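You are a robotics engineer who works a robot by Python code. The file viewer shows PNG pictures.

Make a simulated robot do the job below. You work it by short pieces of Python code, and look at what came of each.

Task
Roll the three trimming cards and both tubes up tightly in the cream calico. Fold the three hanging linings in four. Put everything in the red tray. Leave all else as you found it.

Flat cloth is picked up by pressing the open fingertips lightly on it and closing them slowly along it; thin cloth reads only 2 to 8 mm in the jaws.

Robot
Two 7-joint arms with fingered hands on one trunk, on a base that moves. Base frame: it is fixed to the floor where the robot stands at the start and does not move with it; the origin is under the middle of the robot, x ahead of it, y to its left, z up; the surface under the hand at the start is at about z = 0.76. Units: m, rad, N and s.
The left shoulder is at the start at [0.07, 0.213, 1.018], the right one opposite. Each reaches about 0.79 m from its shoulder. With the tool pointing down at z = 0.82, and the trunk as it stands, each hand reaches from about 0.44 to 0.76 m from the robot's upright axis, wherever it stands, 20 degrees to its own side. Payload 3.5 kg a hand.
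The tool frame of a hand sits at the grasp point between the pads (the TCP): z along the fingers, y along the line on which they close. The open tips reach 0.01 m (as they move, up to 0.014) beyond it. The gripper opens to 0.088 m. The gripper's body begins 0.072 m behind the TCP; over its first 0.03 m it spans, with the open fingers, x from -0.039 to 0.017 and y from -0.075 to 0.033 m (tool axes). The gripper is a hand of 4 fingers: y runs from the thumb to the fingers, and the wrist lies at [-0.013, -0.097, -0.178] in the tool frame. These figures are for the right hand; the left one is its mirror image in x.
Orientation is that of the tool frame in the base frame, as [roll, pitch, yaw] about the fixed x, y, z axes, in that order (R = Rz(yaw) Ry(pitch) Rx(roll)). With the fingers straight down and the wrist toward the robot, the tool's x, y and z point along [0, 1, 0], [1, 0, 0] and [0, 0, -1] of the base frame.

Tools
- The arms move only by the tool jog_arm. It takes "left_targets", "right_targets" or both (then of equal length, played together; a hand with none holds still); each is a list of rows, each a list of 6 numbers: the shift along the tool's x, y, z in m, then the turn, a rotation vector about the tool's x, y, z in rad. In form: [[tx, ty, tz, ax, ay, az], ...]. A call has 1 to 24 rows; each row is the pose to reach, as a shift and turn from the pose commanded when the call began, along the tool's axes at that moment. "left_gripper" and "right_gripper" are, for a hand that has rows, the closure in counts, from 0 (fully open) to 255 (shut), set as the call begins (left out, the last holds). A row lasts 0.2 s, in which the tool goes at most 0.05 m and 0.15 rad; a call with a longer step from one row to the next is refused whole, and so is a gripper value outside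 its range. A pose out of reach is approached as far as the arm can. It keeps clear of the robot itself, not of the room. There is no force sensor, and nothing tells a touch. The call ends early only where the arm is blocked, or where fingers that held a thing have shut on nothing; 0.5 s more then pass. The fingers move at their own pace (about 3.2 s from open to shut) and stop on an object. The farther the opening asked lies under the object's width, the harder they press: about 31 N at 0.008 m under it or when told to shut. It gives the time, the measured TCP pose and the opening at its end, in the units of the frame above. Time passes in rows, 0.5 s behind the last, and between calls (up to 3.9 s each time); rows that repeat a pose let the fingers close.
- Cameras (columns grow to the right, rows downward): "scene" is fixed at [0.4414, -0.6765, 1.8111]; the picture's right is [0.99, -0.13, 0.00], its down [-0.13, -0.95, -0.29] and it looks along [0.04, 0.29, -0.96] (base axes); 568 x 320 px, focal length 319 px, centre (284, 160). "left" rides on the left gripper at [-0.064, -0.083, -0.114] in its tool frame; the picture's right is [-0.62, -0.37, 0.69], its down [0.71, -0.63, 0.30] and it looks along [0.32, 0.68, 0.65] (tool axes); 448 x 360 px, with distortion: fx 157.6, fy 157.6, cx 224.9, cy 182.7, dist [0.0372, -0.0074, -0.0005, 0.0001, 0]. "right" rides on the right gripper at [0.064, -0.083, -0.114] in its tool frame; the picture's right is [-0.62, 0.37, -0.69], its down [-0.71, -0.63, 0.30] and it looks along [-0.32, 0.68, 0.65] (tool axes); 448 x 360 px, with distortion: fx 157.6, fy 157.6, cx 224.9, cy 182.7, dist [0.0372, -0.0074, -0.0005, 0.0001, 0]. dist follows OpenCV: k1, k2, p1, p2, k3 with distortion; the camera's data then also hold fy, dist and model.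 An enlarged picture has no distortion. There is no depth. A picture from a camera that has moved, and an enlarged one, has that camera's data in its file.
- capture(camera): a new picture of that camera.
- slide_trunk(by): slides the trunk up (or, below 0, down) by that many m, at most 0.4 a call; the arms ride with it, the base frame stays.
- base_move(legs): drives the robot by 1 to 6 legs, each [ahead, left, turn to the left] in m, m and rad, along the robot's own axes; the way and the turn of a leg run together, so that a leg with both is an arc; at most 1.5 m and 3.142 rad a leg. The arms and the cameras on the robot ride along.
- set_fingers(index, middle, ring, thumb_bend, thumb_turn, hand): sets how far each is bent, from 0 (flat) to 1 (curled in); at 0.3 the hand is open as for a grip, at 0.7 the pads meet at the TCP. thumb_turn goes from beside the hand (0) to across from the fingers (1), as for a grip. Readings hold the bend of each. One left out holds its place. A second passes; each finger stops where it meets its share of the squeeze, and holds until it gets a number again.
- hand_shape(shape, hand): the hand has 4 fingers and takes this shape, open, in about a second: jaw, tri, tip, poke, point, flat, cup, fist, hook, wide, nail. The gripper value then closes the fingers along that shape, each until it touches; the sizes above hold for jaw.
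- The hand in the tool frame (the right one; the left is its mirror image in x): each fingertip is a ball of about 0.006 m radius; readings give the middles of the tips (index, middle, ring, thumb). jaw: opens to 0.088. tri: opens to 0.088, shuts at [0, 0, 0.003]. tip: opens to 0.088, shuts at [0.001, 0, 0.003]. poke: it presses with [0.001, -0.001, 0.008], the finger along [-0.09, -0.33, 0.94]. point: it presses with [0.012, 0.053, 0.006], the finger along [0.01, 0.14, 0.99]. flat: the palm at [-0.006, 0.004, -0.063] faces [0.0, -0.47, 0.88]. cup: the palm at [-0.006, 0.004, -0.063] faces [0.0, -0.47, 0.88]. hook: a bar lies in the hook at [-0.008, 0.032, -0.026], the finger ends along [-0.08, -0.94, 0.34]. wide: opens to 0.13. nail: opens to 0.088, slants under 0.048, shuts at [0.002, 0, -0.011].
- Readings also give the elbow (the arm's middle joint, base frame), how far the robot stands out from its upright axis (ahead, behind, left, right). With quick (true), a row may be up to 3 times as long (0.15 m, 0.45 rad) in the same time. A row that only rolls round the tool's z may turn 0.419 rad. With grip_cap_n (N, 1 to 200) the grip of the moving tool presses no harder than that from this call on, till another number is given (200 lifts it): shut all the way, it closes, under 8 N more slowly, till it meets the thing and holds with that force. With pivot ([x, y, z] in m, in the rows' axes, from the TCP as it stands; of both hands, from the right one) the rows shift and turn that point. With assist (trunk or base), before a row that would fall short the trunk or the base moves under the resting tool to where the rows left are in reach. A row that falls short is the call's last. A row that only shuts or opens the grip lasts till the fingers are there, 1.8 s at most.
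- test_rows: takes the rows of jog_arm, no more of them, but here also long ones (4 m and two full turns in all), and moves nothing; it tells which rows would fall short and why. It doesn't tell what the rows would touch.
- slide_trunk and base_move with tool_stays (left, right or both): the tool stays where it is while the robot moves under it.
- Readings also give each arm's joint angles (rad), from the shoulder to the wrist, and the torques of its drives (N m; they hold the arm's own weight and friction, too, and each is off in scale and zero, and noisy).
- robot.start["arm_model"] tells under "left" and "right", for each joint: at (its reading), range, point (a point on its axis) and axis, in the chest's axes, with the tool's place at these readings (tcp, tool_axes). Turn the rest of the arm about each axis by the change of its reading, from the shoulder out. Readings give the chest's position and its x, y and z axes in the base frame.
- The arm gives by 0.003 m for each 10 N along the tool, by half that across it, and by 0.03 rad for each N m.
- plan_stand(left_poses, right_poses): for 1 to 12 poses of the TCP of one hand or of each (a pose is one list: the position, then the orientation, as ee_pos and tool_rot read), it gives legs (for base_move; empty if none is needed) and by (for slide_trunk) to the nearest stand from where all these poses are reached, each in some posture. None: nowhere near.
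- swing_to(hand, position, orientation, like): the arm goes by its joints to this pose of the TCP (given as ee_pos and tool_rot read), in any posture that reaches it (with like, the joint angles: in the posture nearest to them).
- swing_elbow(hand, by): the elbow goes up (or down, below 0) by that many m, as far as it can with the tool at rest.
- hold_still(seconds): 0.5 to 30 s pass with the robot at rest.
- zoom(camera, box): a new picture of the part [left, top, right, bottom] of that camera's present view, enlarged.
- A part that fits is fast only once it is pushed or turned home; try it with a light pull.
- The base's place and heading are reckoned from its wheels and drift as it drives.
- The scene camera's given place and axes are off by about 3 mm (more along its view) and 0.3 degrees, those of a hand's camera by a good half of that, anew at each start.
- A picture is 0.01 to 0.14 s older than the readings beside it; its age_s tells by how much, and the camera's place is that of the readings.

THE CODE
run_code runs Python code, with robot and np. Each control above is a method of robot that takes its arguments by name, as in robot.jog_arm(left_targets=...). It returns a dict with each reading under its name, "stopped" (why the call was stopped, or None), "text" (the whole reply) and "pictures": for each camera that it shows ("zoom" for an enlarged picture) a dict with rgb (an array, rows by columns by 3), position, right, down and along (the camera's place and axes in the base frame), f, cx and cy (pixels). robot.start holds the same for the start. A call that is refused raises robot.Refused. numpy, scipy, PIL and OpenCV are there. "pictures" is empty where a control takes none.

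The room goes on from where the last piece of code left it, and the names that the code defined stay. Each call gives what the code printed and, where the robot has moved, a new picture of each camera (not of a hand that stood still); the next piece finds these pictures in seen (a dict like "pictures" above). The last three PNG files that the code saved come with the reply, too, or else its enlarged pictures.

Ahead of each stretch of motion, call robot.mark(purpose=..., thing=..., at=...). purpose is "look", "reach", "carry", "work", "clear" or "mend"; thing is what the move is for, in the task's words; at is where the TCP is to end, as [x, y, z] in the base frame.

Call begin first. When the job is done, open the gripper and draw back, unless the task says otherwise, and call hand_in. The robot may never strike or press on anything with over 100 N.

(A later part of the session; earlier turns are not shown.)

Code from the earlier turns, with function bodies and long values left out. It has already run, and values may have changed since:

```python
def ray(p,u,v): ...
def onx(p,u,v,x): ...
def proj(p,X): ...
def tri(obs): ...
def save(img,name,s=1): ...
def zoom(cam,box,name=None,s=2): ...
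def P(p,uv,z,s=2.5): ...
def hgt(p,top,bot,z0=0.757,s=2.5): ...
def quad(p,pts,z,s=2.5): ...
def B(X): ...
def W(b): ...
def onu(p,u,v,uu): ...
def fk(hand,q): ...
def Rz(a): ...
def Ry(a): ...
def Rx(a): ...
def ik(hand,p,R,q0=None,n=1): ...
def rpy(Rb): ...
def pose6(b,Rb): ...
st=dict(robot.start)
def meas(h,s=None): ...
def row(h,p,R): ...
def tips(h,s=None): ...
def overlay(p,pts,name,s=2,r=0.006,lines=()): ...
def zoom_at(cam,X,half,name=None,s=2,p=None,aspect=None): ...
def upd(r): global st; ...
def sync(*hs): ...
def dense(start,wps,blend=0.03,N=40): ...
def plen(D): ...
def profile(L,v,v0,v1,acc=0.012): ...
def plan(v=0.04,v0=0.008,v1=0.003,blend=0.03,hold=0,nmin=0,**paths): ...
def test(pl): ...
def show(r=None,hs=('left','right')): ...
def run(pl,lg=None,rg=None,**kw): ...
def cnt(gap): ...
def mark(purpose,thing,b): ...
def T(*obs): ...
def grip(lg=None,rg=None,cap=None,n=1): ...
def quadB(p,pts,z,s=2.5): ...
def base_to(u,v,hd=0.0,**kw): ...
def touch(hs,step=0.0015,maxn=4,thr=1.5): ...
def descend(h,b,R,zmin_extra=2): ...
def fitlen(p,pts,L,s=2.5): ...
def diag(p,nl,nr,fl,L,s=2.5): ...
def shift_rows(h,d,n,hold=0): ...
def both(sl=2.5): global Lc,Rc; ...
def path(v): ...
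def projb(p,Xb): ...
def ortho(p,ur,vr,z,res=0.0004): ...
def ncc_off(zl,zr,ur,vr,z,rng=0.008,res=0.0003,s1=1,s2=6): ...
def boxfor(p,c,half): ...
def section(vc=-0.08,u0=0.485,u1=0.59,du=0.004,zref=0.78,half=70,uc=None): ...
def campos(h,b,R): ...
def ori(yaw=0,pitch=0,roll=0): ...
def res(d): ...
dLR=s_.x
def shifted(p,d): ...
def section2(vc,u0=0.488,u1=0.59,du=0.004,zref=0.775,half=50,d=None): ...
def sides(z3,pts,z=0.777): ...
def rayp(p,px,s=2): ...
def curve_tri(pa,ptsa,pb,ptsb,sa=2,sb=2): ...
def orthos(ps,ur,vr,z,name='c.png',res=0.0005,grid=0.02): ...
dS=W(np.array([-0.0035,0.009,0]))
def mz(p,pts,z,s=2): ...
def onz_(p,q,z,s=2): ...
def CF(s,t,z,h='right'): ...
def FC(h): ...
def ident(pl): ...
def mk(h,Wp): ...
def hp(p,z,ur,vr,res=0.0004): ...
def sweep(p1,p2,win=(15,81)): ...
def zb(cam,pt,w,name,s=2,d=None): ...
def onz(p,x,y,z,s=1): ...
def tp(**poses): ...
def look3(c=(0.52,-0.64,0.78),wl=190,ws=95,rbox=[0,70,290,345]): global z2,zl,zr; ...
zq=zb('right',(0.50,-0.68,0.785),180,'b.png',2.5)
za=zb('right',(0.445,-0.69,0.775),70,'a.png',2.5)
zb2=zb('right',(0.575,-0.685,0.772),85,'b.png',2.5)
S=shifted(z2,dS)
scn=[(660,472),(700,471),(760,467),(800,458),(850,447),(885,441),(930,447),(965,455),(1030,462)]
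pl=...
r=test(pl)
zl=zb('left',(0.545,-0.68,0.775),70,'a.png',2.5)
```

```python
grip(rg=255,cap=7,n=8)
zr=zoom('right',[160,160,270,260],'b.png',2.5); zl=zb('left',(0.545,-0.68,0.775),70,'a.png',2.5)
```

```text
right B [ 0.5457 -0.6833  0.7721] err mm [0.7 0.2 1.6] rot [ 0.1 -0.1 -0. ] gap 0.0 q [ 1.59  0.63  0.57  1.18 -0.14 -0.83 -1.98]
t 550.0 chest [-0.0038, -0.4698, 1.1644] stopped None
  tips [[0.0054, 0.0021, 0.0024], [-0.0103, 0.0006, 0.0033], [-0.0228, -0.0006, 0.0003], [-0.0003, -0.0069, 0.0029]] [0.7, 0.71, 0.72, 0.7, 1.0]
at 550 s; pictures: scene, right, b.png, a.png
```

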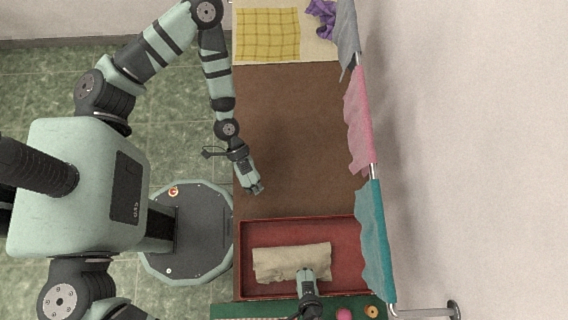

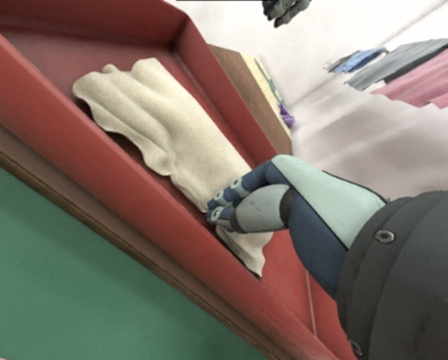

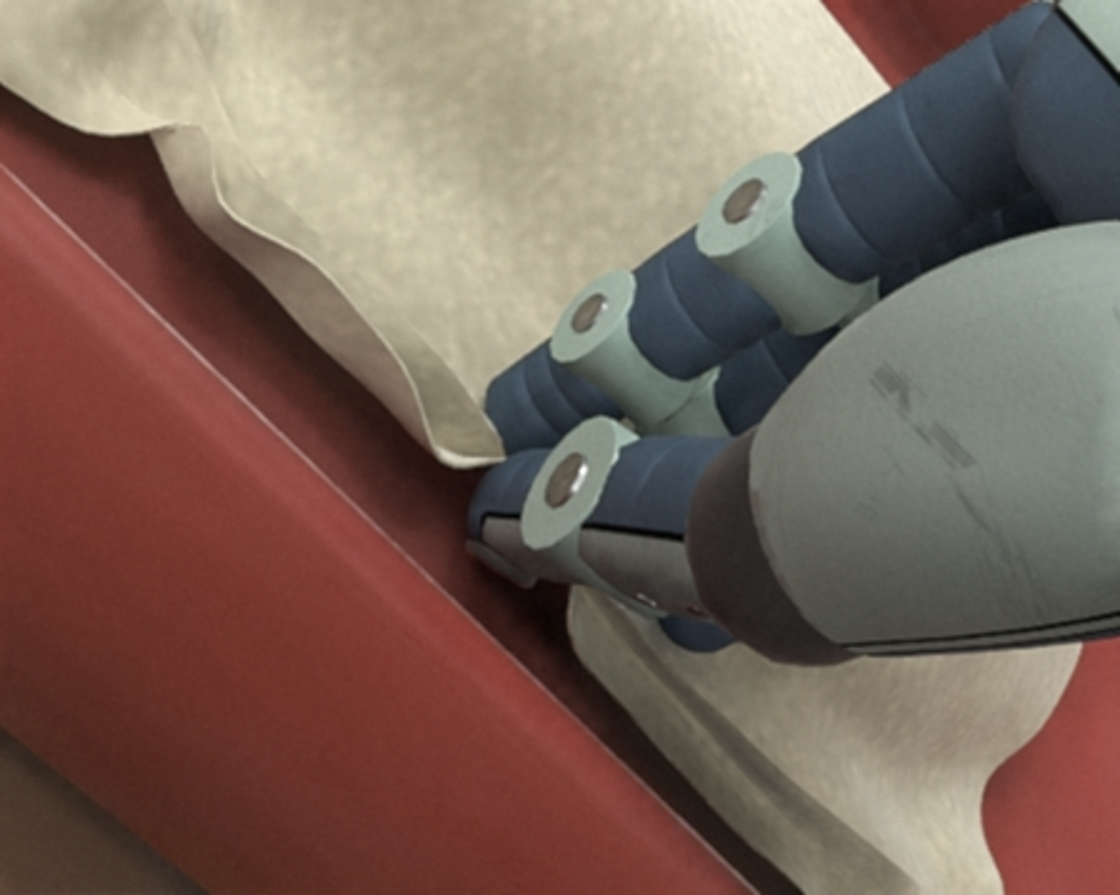

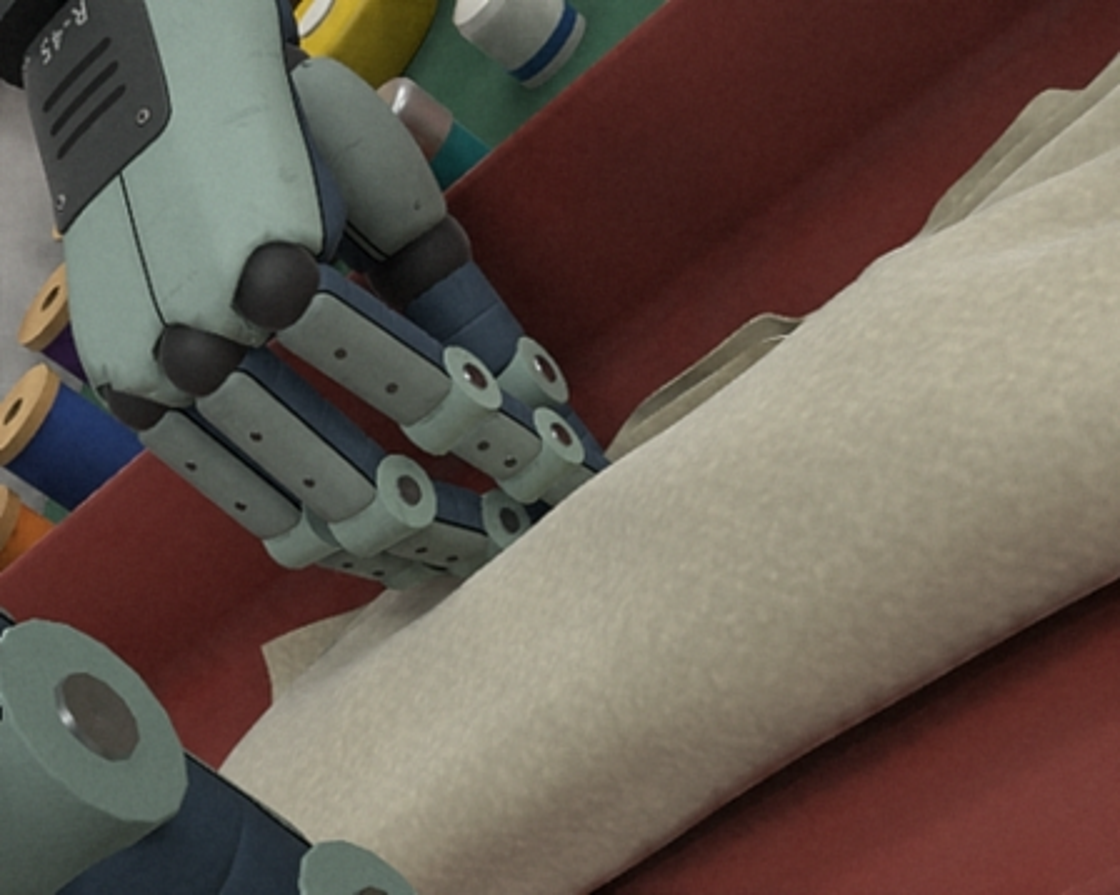

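```python
mark('mend','calico roll: open the last turn',(0.54,-0.635,0.865))
run(plan(v=0.014,v0=0.004,v1=0.004,blend=0.02,right=[((0.545,-0.684,0.815),ori(90,5,0)),((0.540,-0.635,0.868),ori(90,-5,0))]))
print(st['right_fingertips'])
both()
zr=zoom('right',[0,85,290,360],'b.png',2.5); zl=zb('left',(0.52,-0.63,0.80),170,'a.png',2.5); z2=zb('scene',(0.52,-0.635,0.78),95,'c.png',2)
```

```text
right B [ 0.5399 -0.6353  0.8673] err mm [-0.1 -0.3 -0.7] rot [-0.1  0.3  0.1] gap 0.0 q [ 2.    0.53  0.53  1.54  0.18 -0.63 -1.87]
t 553.0 chest [-0.0035, -0.4695, 1.1638] stopped None
[[0.0065, 0.0036, 0.0037], [-0.0103, 0.0006, 0.0033], [-0.0228, -0.0006, 0.0003], [-0.0004, -0.0052, 0.0033]]
at 553 s; pictures: scene, right, b.png, a.png, c.png
```

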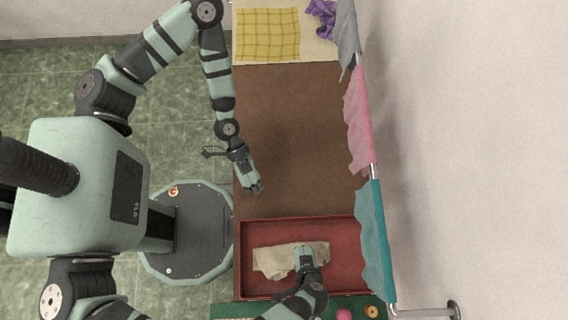

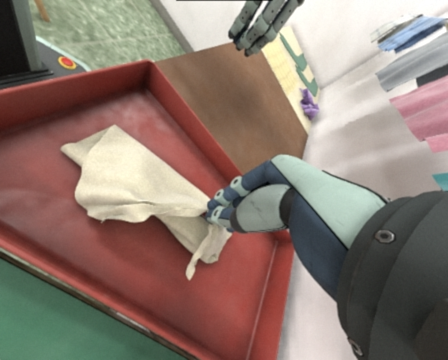

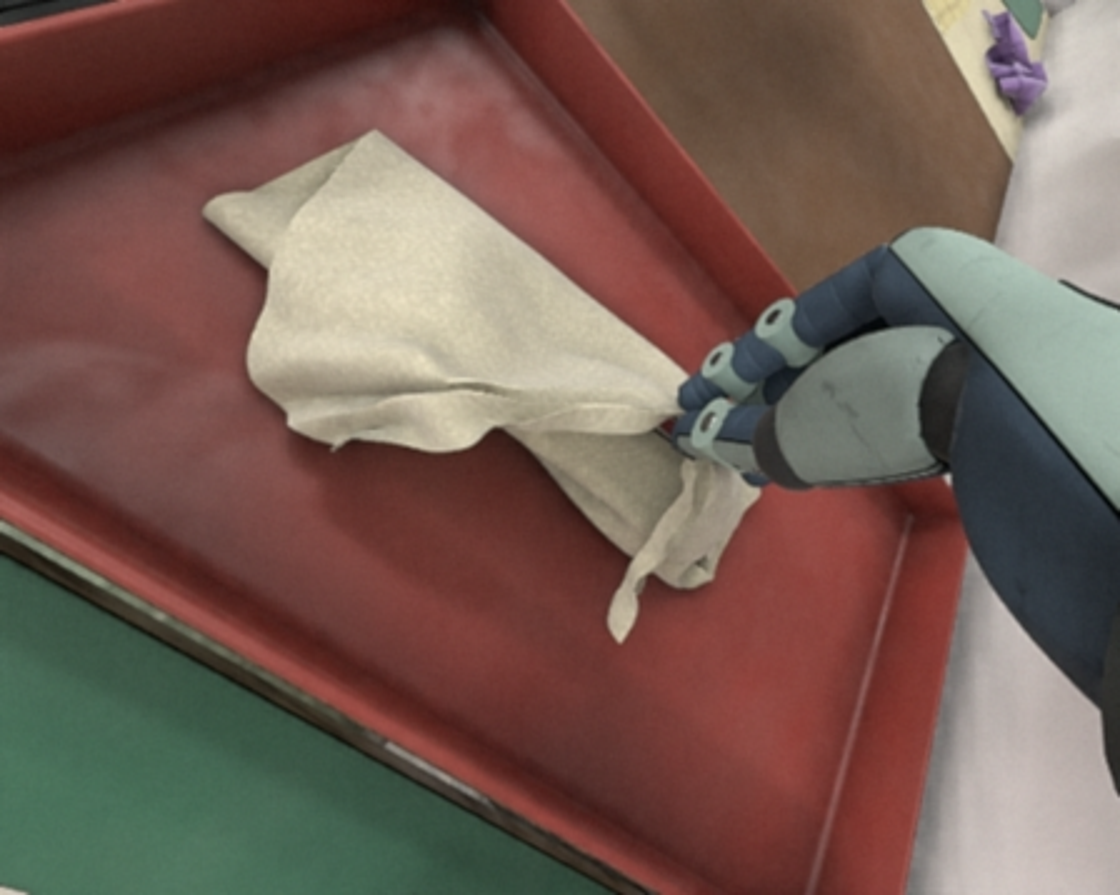

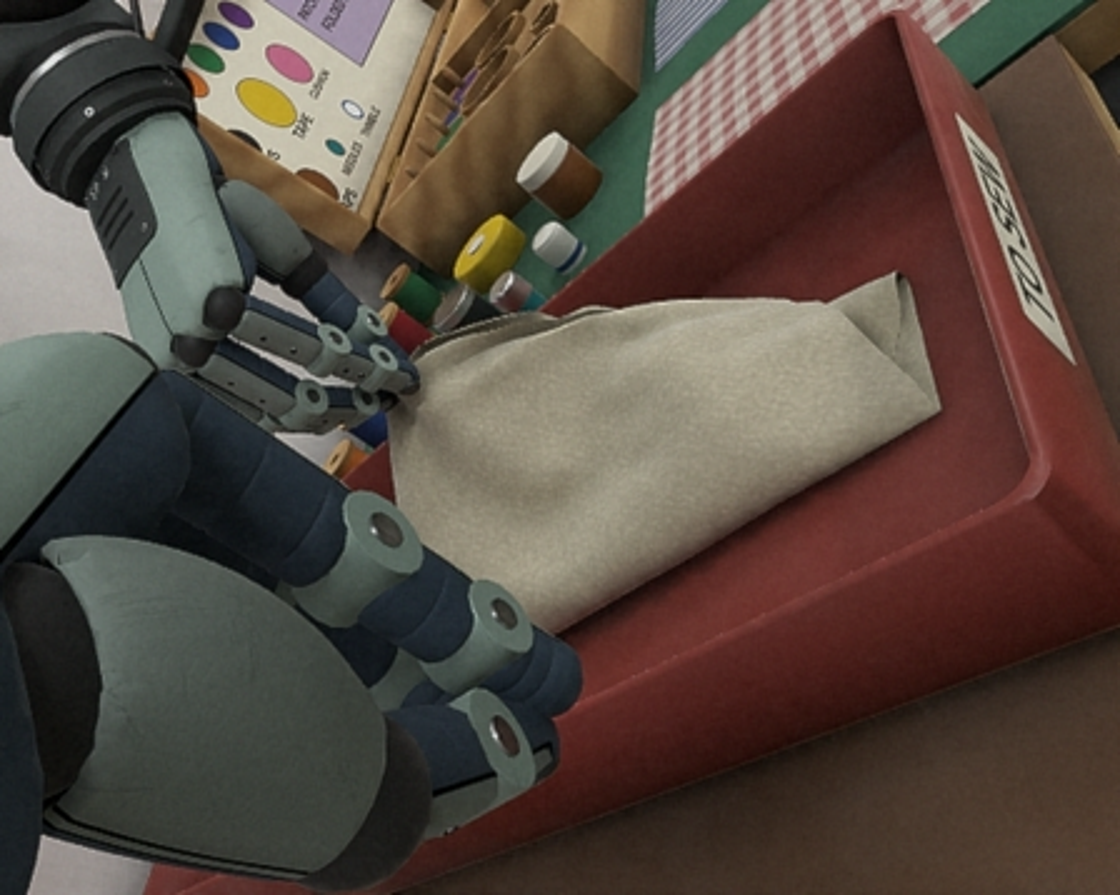

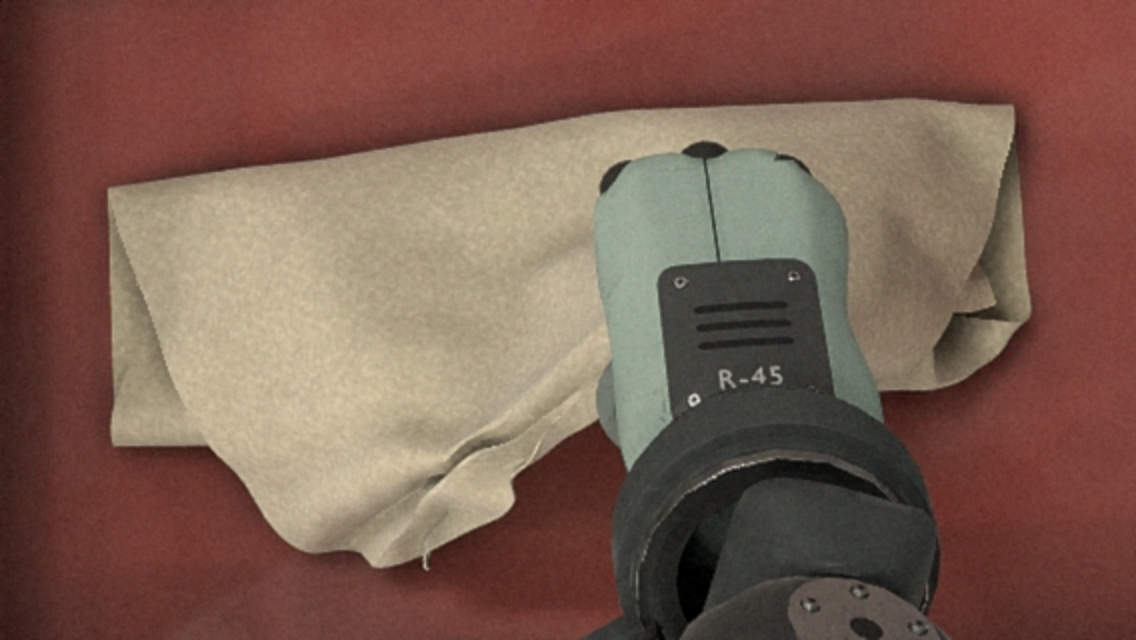

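```python
S=shifted(z2,dS)
print('thread',T((zr,333,448,2.5),(S,427,568,2)))
print('corner a',T((zr,290,427,2.5),(S,372,566,2)))
print('kink',T((zr,497,428,2.5),(S,513,480,2)))
print('bulge',T((zr,455,450,2.5),(S,505,512,2)))
print('left corner',T((zr,375,130,2.5),(S,108,187,2)))
print('inner corner',T((zr,203,212,2.5),(S,112,444,2)))
za=zb('right',(0.47,-0.68,0.79),80,'a.png',2.5); zb2=zb('right',(0.58,-0.64,0.79),80,'b.png',2.5); z3=zb('scene',(0.47,-0.67,0.79),45,'c.png',2)
```

```text
thread (array([ 0.4782, -0.6894,  0.822 ]), array([0.0001, 0.0001]))
corner a (array([ 0.4657, -0.6893,  0.8025]), array([0.0014, 0.0014]))
kink (array([ 0.5   , -0.6688,  0.8499]), array([0.0002, 0.0002]))
bulge (array([ 0.4977, -0.6764,  0.8397]), array([0.0003, 0.0003]))
left corner (array([ 0.3993, -0.593 ,  0.7705]), array([0.0024, 0.0024]))
inner corner (array([ 0.3994, -0.6565,  0.7737]), array([0.0029, 0.0029]))
at 553 s; pictures: a.png, b.png, c.png
```

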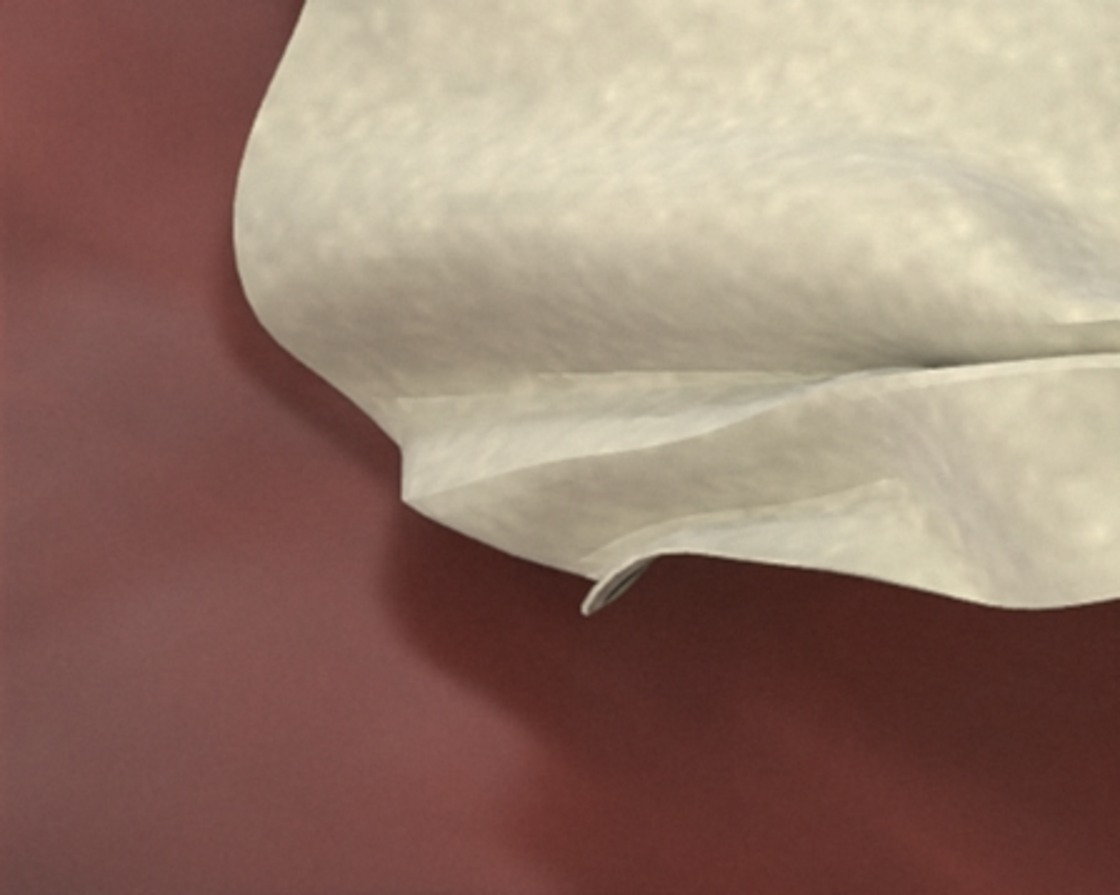

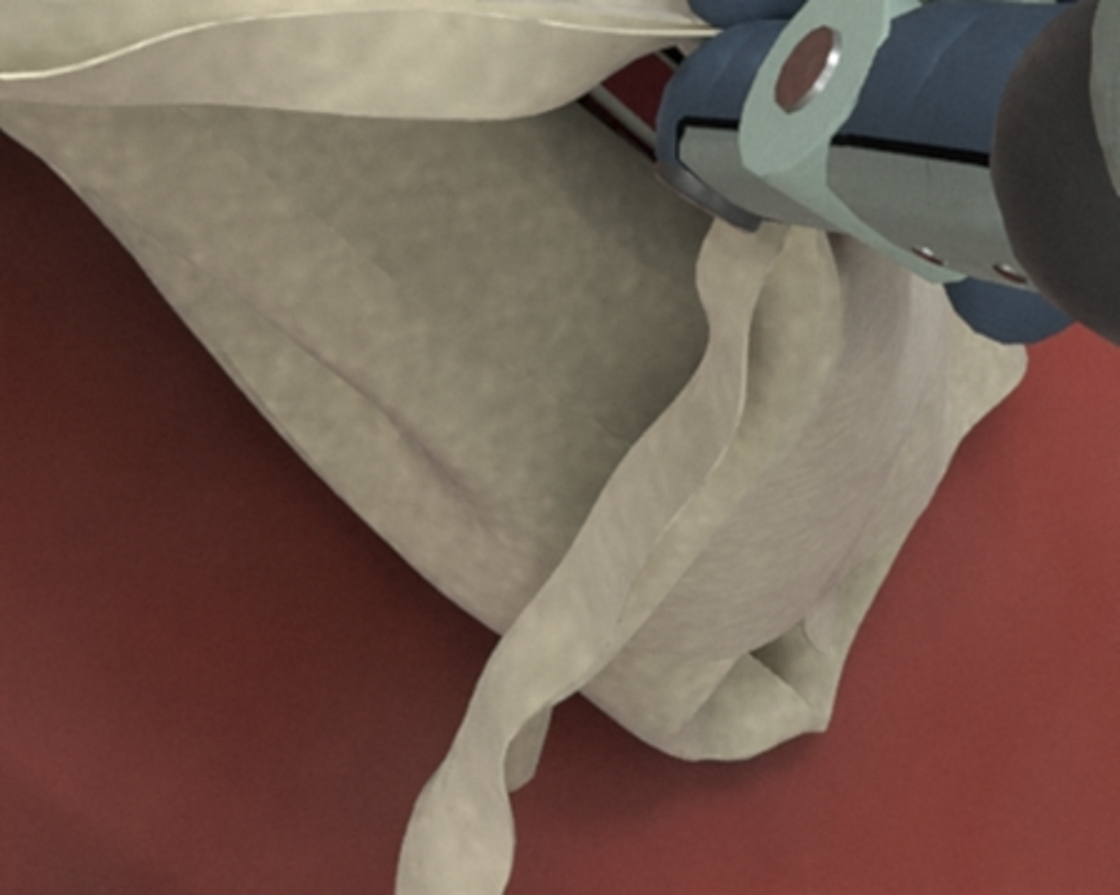

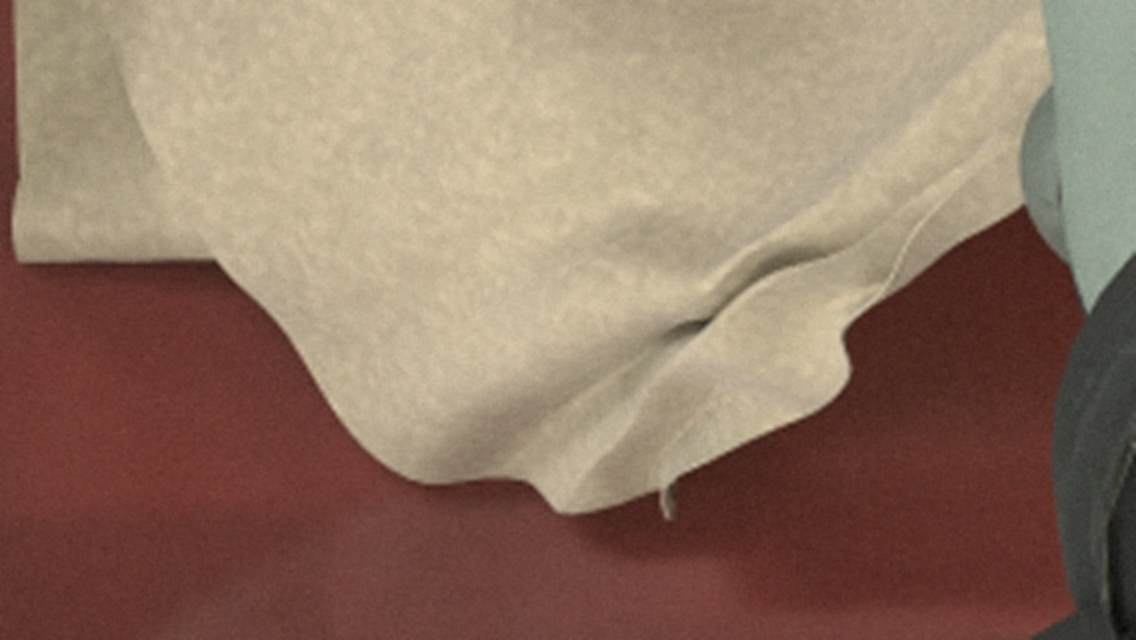

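```python
pl=plan(v=0.018,v0=0.005,v1=0.004,blend=0.02,right=[((0.543,-0.575,0.888),ori(90,-10,0)),((0.545,-0.515,0.872),ori(90,-18,0))])
r=test(pl)
if 'every row' in r['text']:
    run(pl)
    print(st['right_fingertips'])
    both()
    zr=zoom('right',[0,85,290,360],'b.png',2.5); zl=zb('left',(0.52,-0.59,0.80),190,'a.png',2.5); z2=zb('scene',(0.52,-0.60,0.78),95,'c.png',2)
```

```text
9 rows: every row is in reach
right B [ 0.5457 -0.5144  0.8714] err mm [ 0.7  0.6 -0.6] rot [-0.  -0.   0.2] gap 0.0 q [ 1.97  0.12  0.66  1.44  0.38 -0.54 -1.61]
t 555.4 chest [-0.0033, -0.4689, 1.1649] stopped None
[[0.0065, 0.0036, 0.0037], [-0.0103, 0.0006, 0.0033], [-0.0228, -0.0006, 0.0003], [-0.0004, -0.0052, 0.0033]]
at 556 s; pictures: scene, right, b.png, a.png, c.png
```

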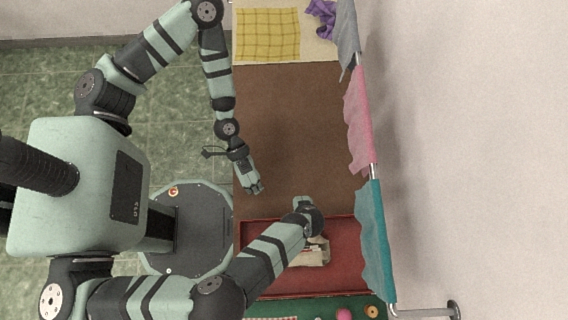

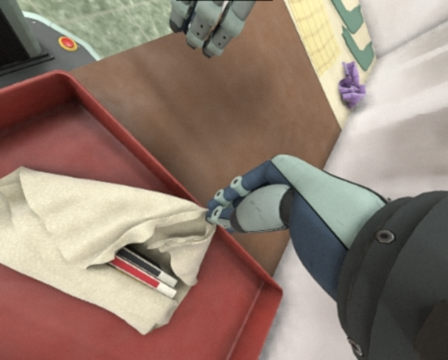

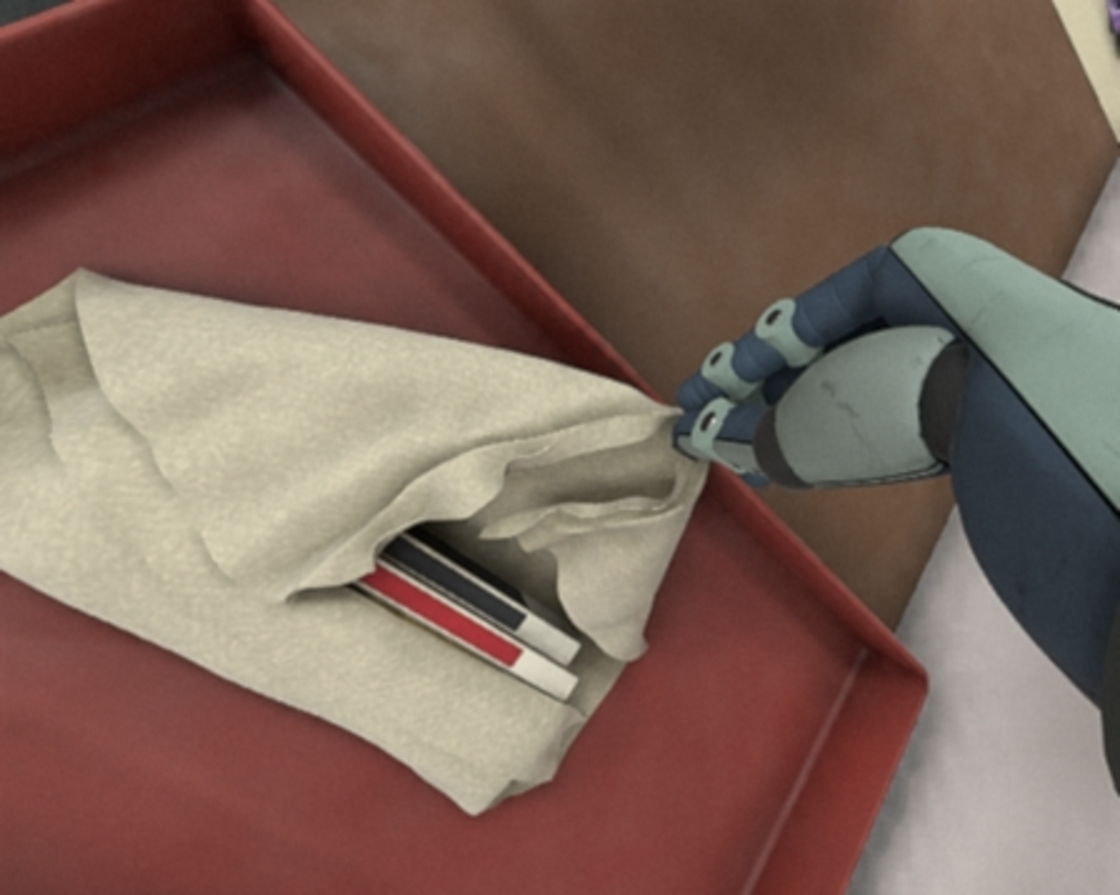

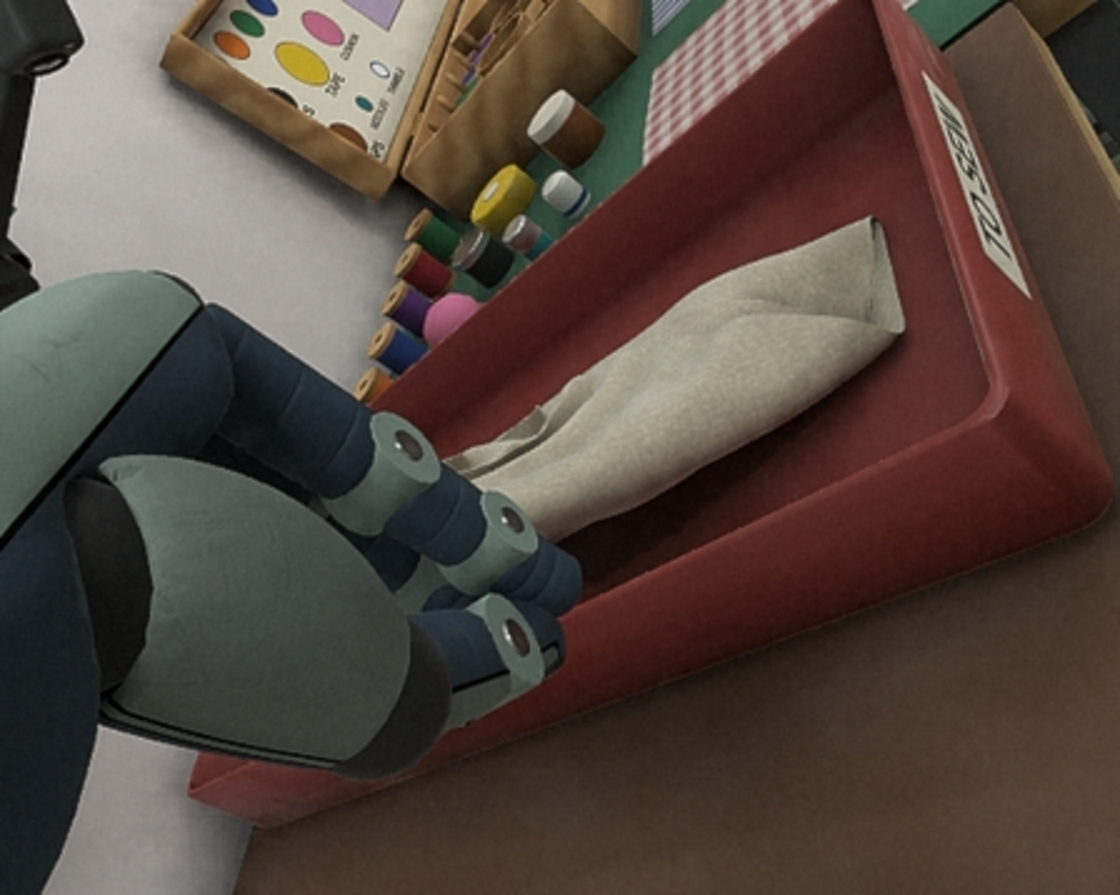

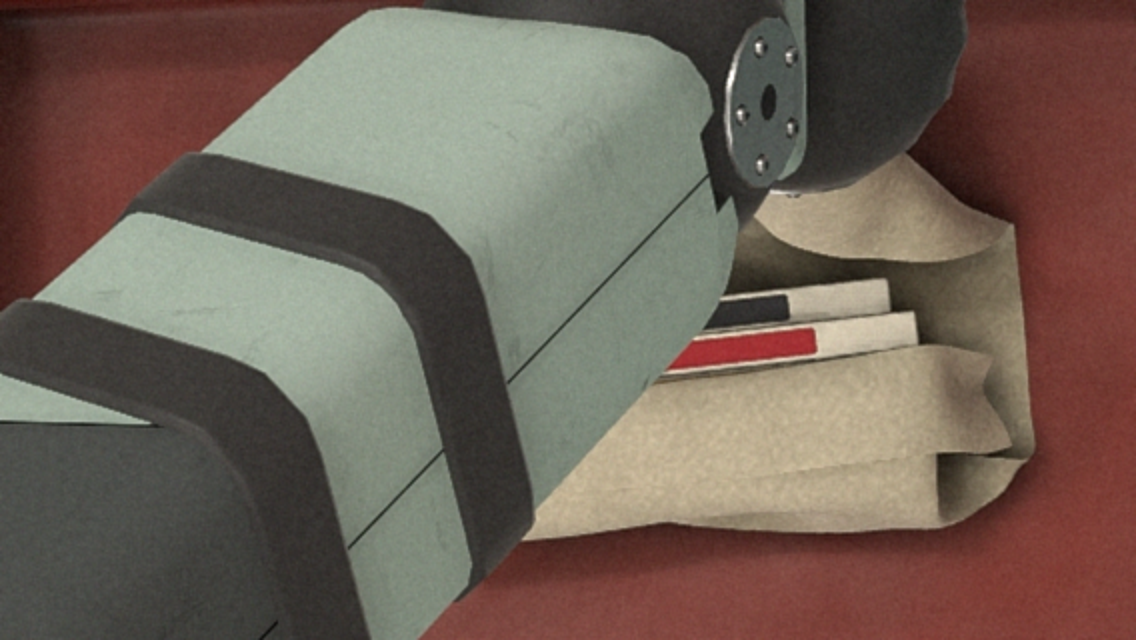

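```python
pl=plan(v=0.012,v0=0.005,v1=0.003,blend=0.02,right=[((0.545,-0.470,0.818),ori(90,-25,0))])
r=test(pl)
if 'every row' in r['text']:
    run(pl)
    print(st['right_fingertips'])
    both()
    zr=zoom('right',[0,110,260,360],'b.png',2.5); zl=zb('left',(0.52,-0.57,0.80),190,'a.png',2.5); z2=zb('scene',(0.52,-0.58,0.78),110,'c.png',2)
```

```text
7 rows: every row is in reach
right B [ 0.5457 -0.4704  0.8177] err mm [ 0.7 -0.4 -0.3] rot [0.3 0.1 0.2] gap 0.0 q [ 1.82 -0.13  0.62  1.21  0.43 -0.55 -1.54]
t 558.1 chest [-0.0032, -0.4684, 1.1649] stopped None
[[0.0065, 0.0036, 0.0037], [-0.0103, 0.0006, 0.0033], [-0.0228, -0.0006, 0.0003], [-0.0004, -0.0052, 0.0033]]
at 558 s; pictures: scene, right, b.png, a.png, c.png
```

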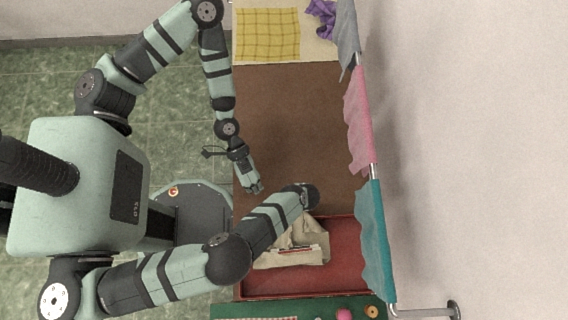

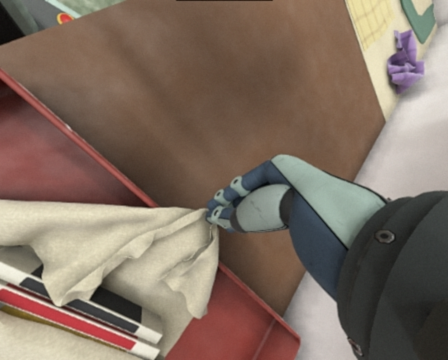

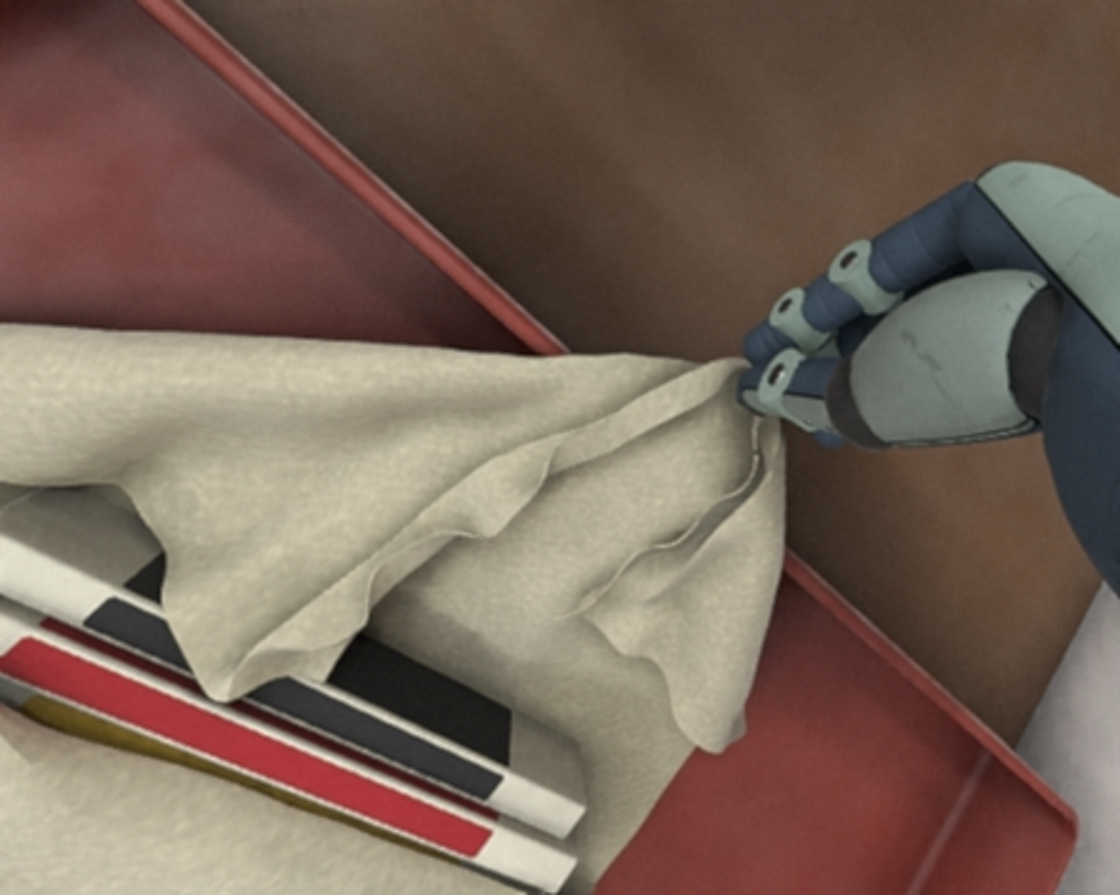

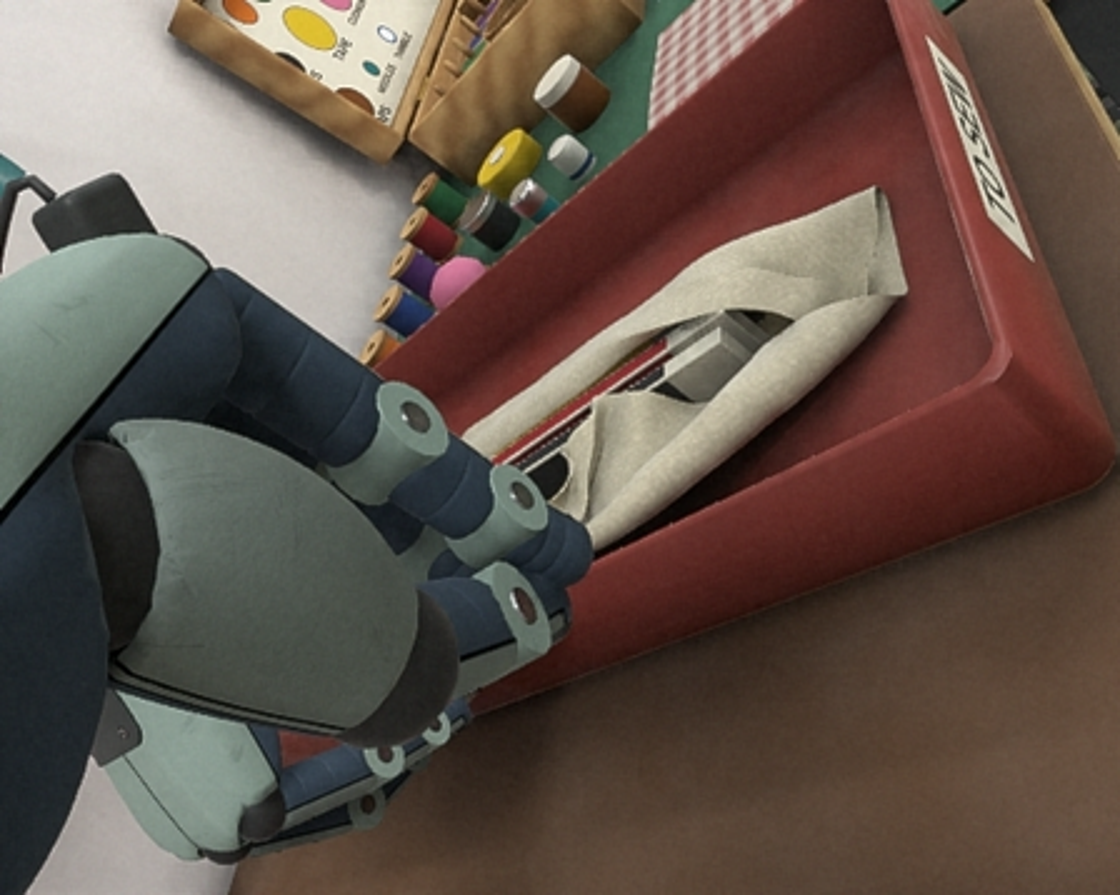

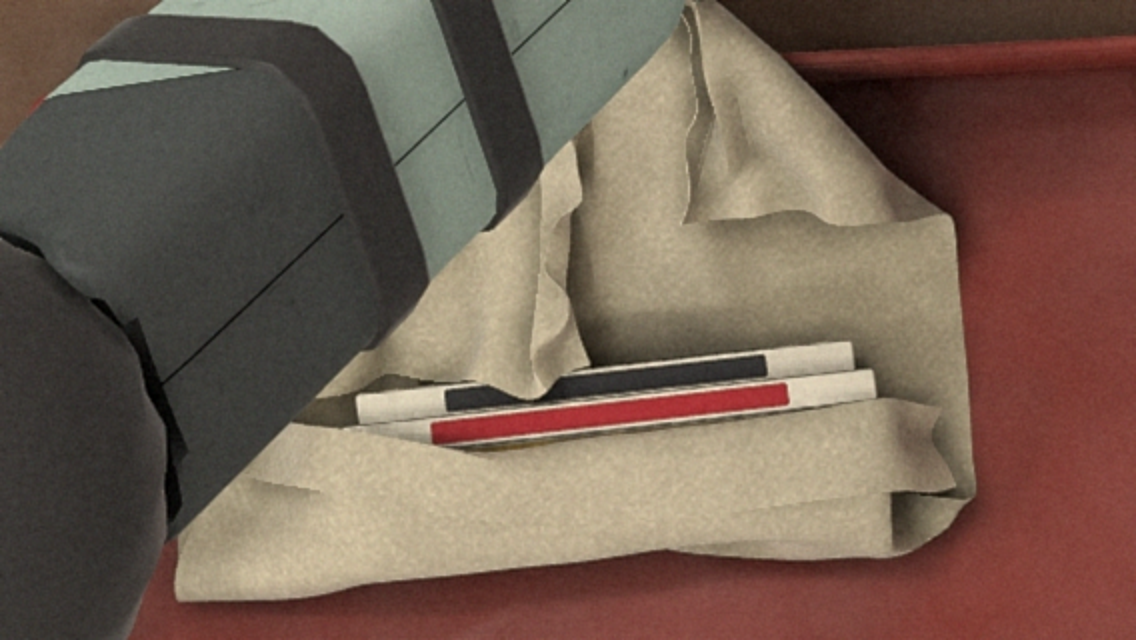

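```python
S=shifted(z2,dS)
print('near corner',T((zr,225,700,2.5),(S,535,398,2)),T((shifted(zl,dLR),598,398,2.5),(S,535,398,2)))
print('near 2',T((zr,328,680,2.5),(S,590,366,2)))
print('near kink',T((zr,470,535,2.5),(S,570,212,2)))
print('far corner',T((zr,570,615,2.5),(S,685,222,2)))
print('far fold',T((zr,725,750,2.5),(S,948,216,2)))
print('black far L',T((zr,585,808,2.5),(S,850,342,2)),'black far R',T((zr,562,838,2.5),(S,853,367,2)))
print('red far R',T((zr,555,892,2.5),(S,875,396,2)))
print('black near',T((shifted(zl,dLR),722,327,2.5),(S,357,395,2)))
orthos([S,zr],(0.38,0.68),(-0.68,-0.45),0.79,res=0.0004,grid=0.01)
```

```text
near corner (array([ 0.5092, -0.6013,  0.7818]), array([0.0023, 0.0023])) (array([ 0.5099, -0.5997,  0.7932]), array([0.0039, 0.0039]))
near 2 (array([ 0.5254, -0.5927,  0.7758]), array([0.0012, 0.0012]))
near kink (array([ 0.5217, -0.5475,  0.7908]), array([0.0017, 0.0017]))
far corner (array([ 0.5568, -0.551 ,  0.7886]), array([0.0026, 0.0026]))
far fold (array([ 0.635 , -0.556 ,  0.7805]), array([0.002, 0.002]))
black far L (array([ 0.6043, -0.5889,  0.7794]), array([0.0015, 0.0015])) black far R (array([ 0.6042, -0.5967,  0.7797]), array([0.001, 0.001]))
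red far R (array([ 0.6099, -0.6054,  0.7836]), array([0.0012, 0.0012]))
black near (array([ 0.4542, -0.5986,  0.7898]), array([0.0003, 0.0003]))
at 558 s; pictures: c.png
```

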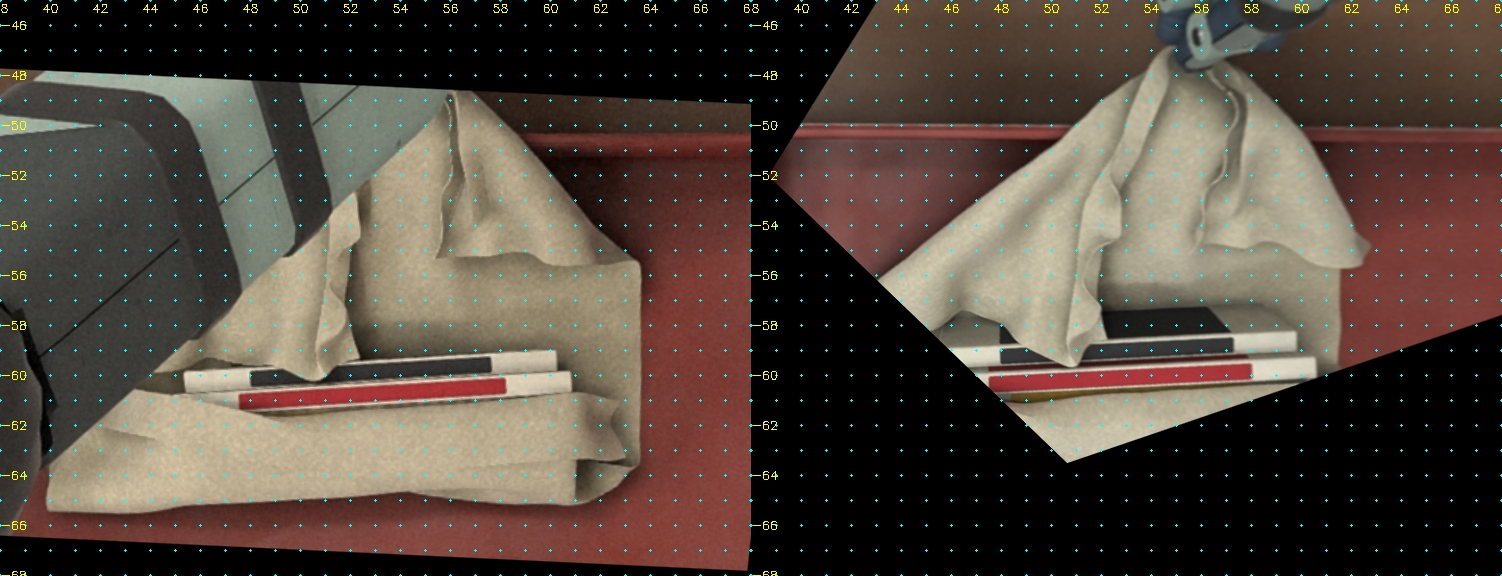

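```python
run({'right':shift_rows('right',(0,0.004,-0.008),2,hold=1)},rg=cnt(0.026))
mark('mend','calico: spread the flap corners',(0.565,-0.545,0.86))
pl=plan(v=0.035,v0=0.008,v1=0.004,blend=0.015,right=[((0.548,-0.462,0.85),ori(85,-20,0)),((0.565,-0.545,0.865),ori(10,0,0))],left=[((0.41,-0.36,0.89),ori(-50,20,0))])
r=test(pl)
if 'every row' in r['text']:
    run(pl)
    both()
    zr=zb('right',(0.53,-0.56,0.78),230,'b.png',2.5); zl=zb('left',(0.52,-0.55,0.80),170,'a.png',2.5); z2=zb('scene',(0.52,-0.57,0.78),110,'c.png',2)
```

```text
right B [ 0.5454 -0.4662  0.81  ] err mm [ 0.4 -0.2  0. ] rot [0.3 0.1 0.2] gap 0.0248 q [ 1.8  -0.14  0.62  1.18  0.43 -0.55 -1.54]
t 559.2 chest [-0.0033, -0.4684, 1.1649] stopped None
16 rows: every row is in reach
right B [ 0.5654 -0.5449  0.8651] err mm [0.4 0.1 0.1] rot [-0.3 -0.1  0. ] gap 0.0252 q [ 1.91  0.33  0.85  1.82  0.71  0.45 -0.34]
left B [ 0.4108 -0.3596  0.8891] err mm [ 0.8  0.4 -0.9] rot [-0.   0.2  0. ] gap 0.0 q [ 2.05  0.87  0.24  2.43 -0.46  0.43 -1.8 ]
t 563.3 chest [-0.0037, -0.4686, 1.1654] stopped None
at 563 s; pictures: scene, right, left, b.png, a.png, c.png
```

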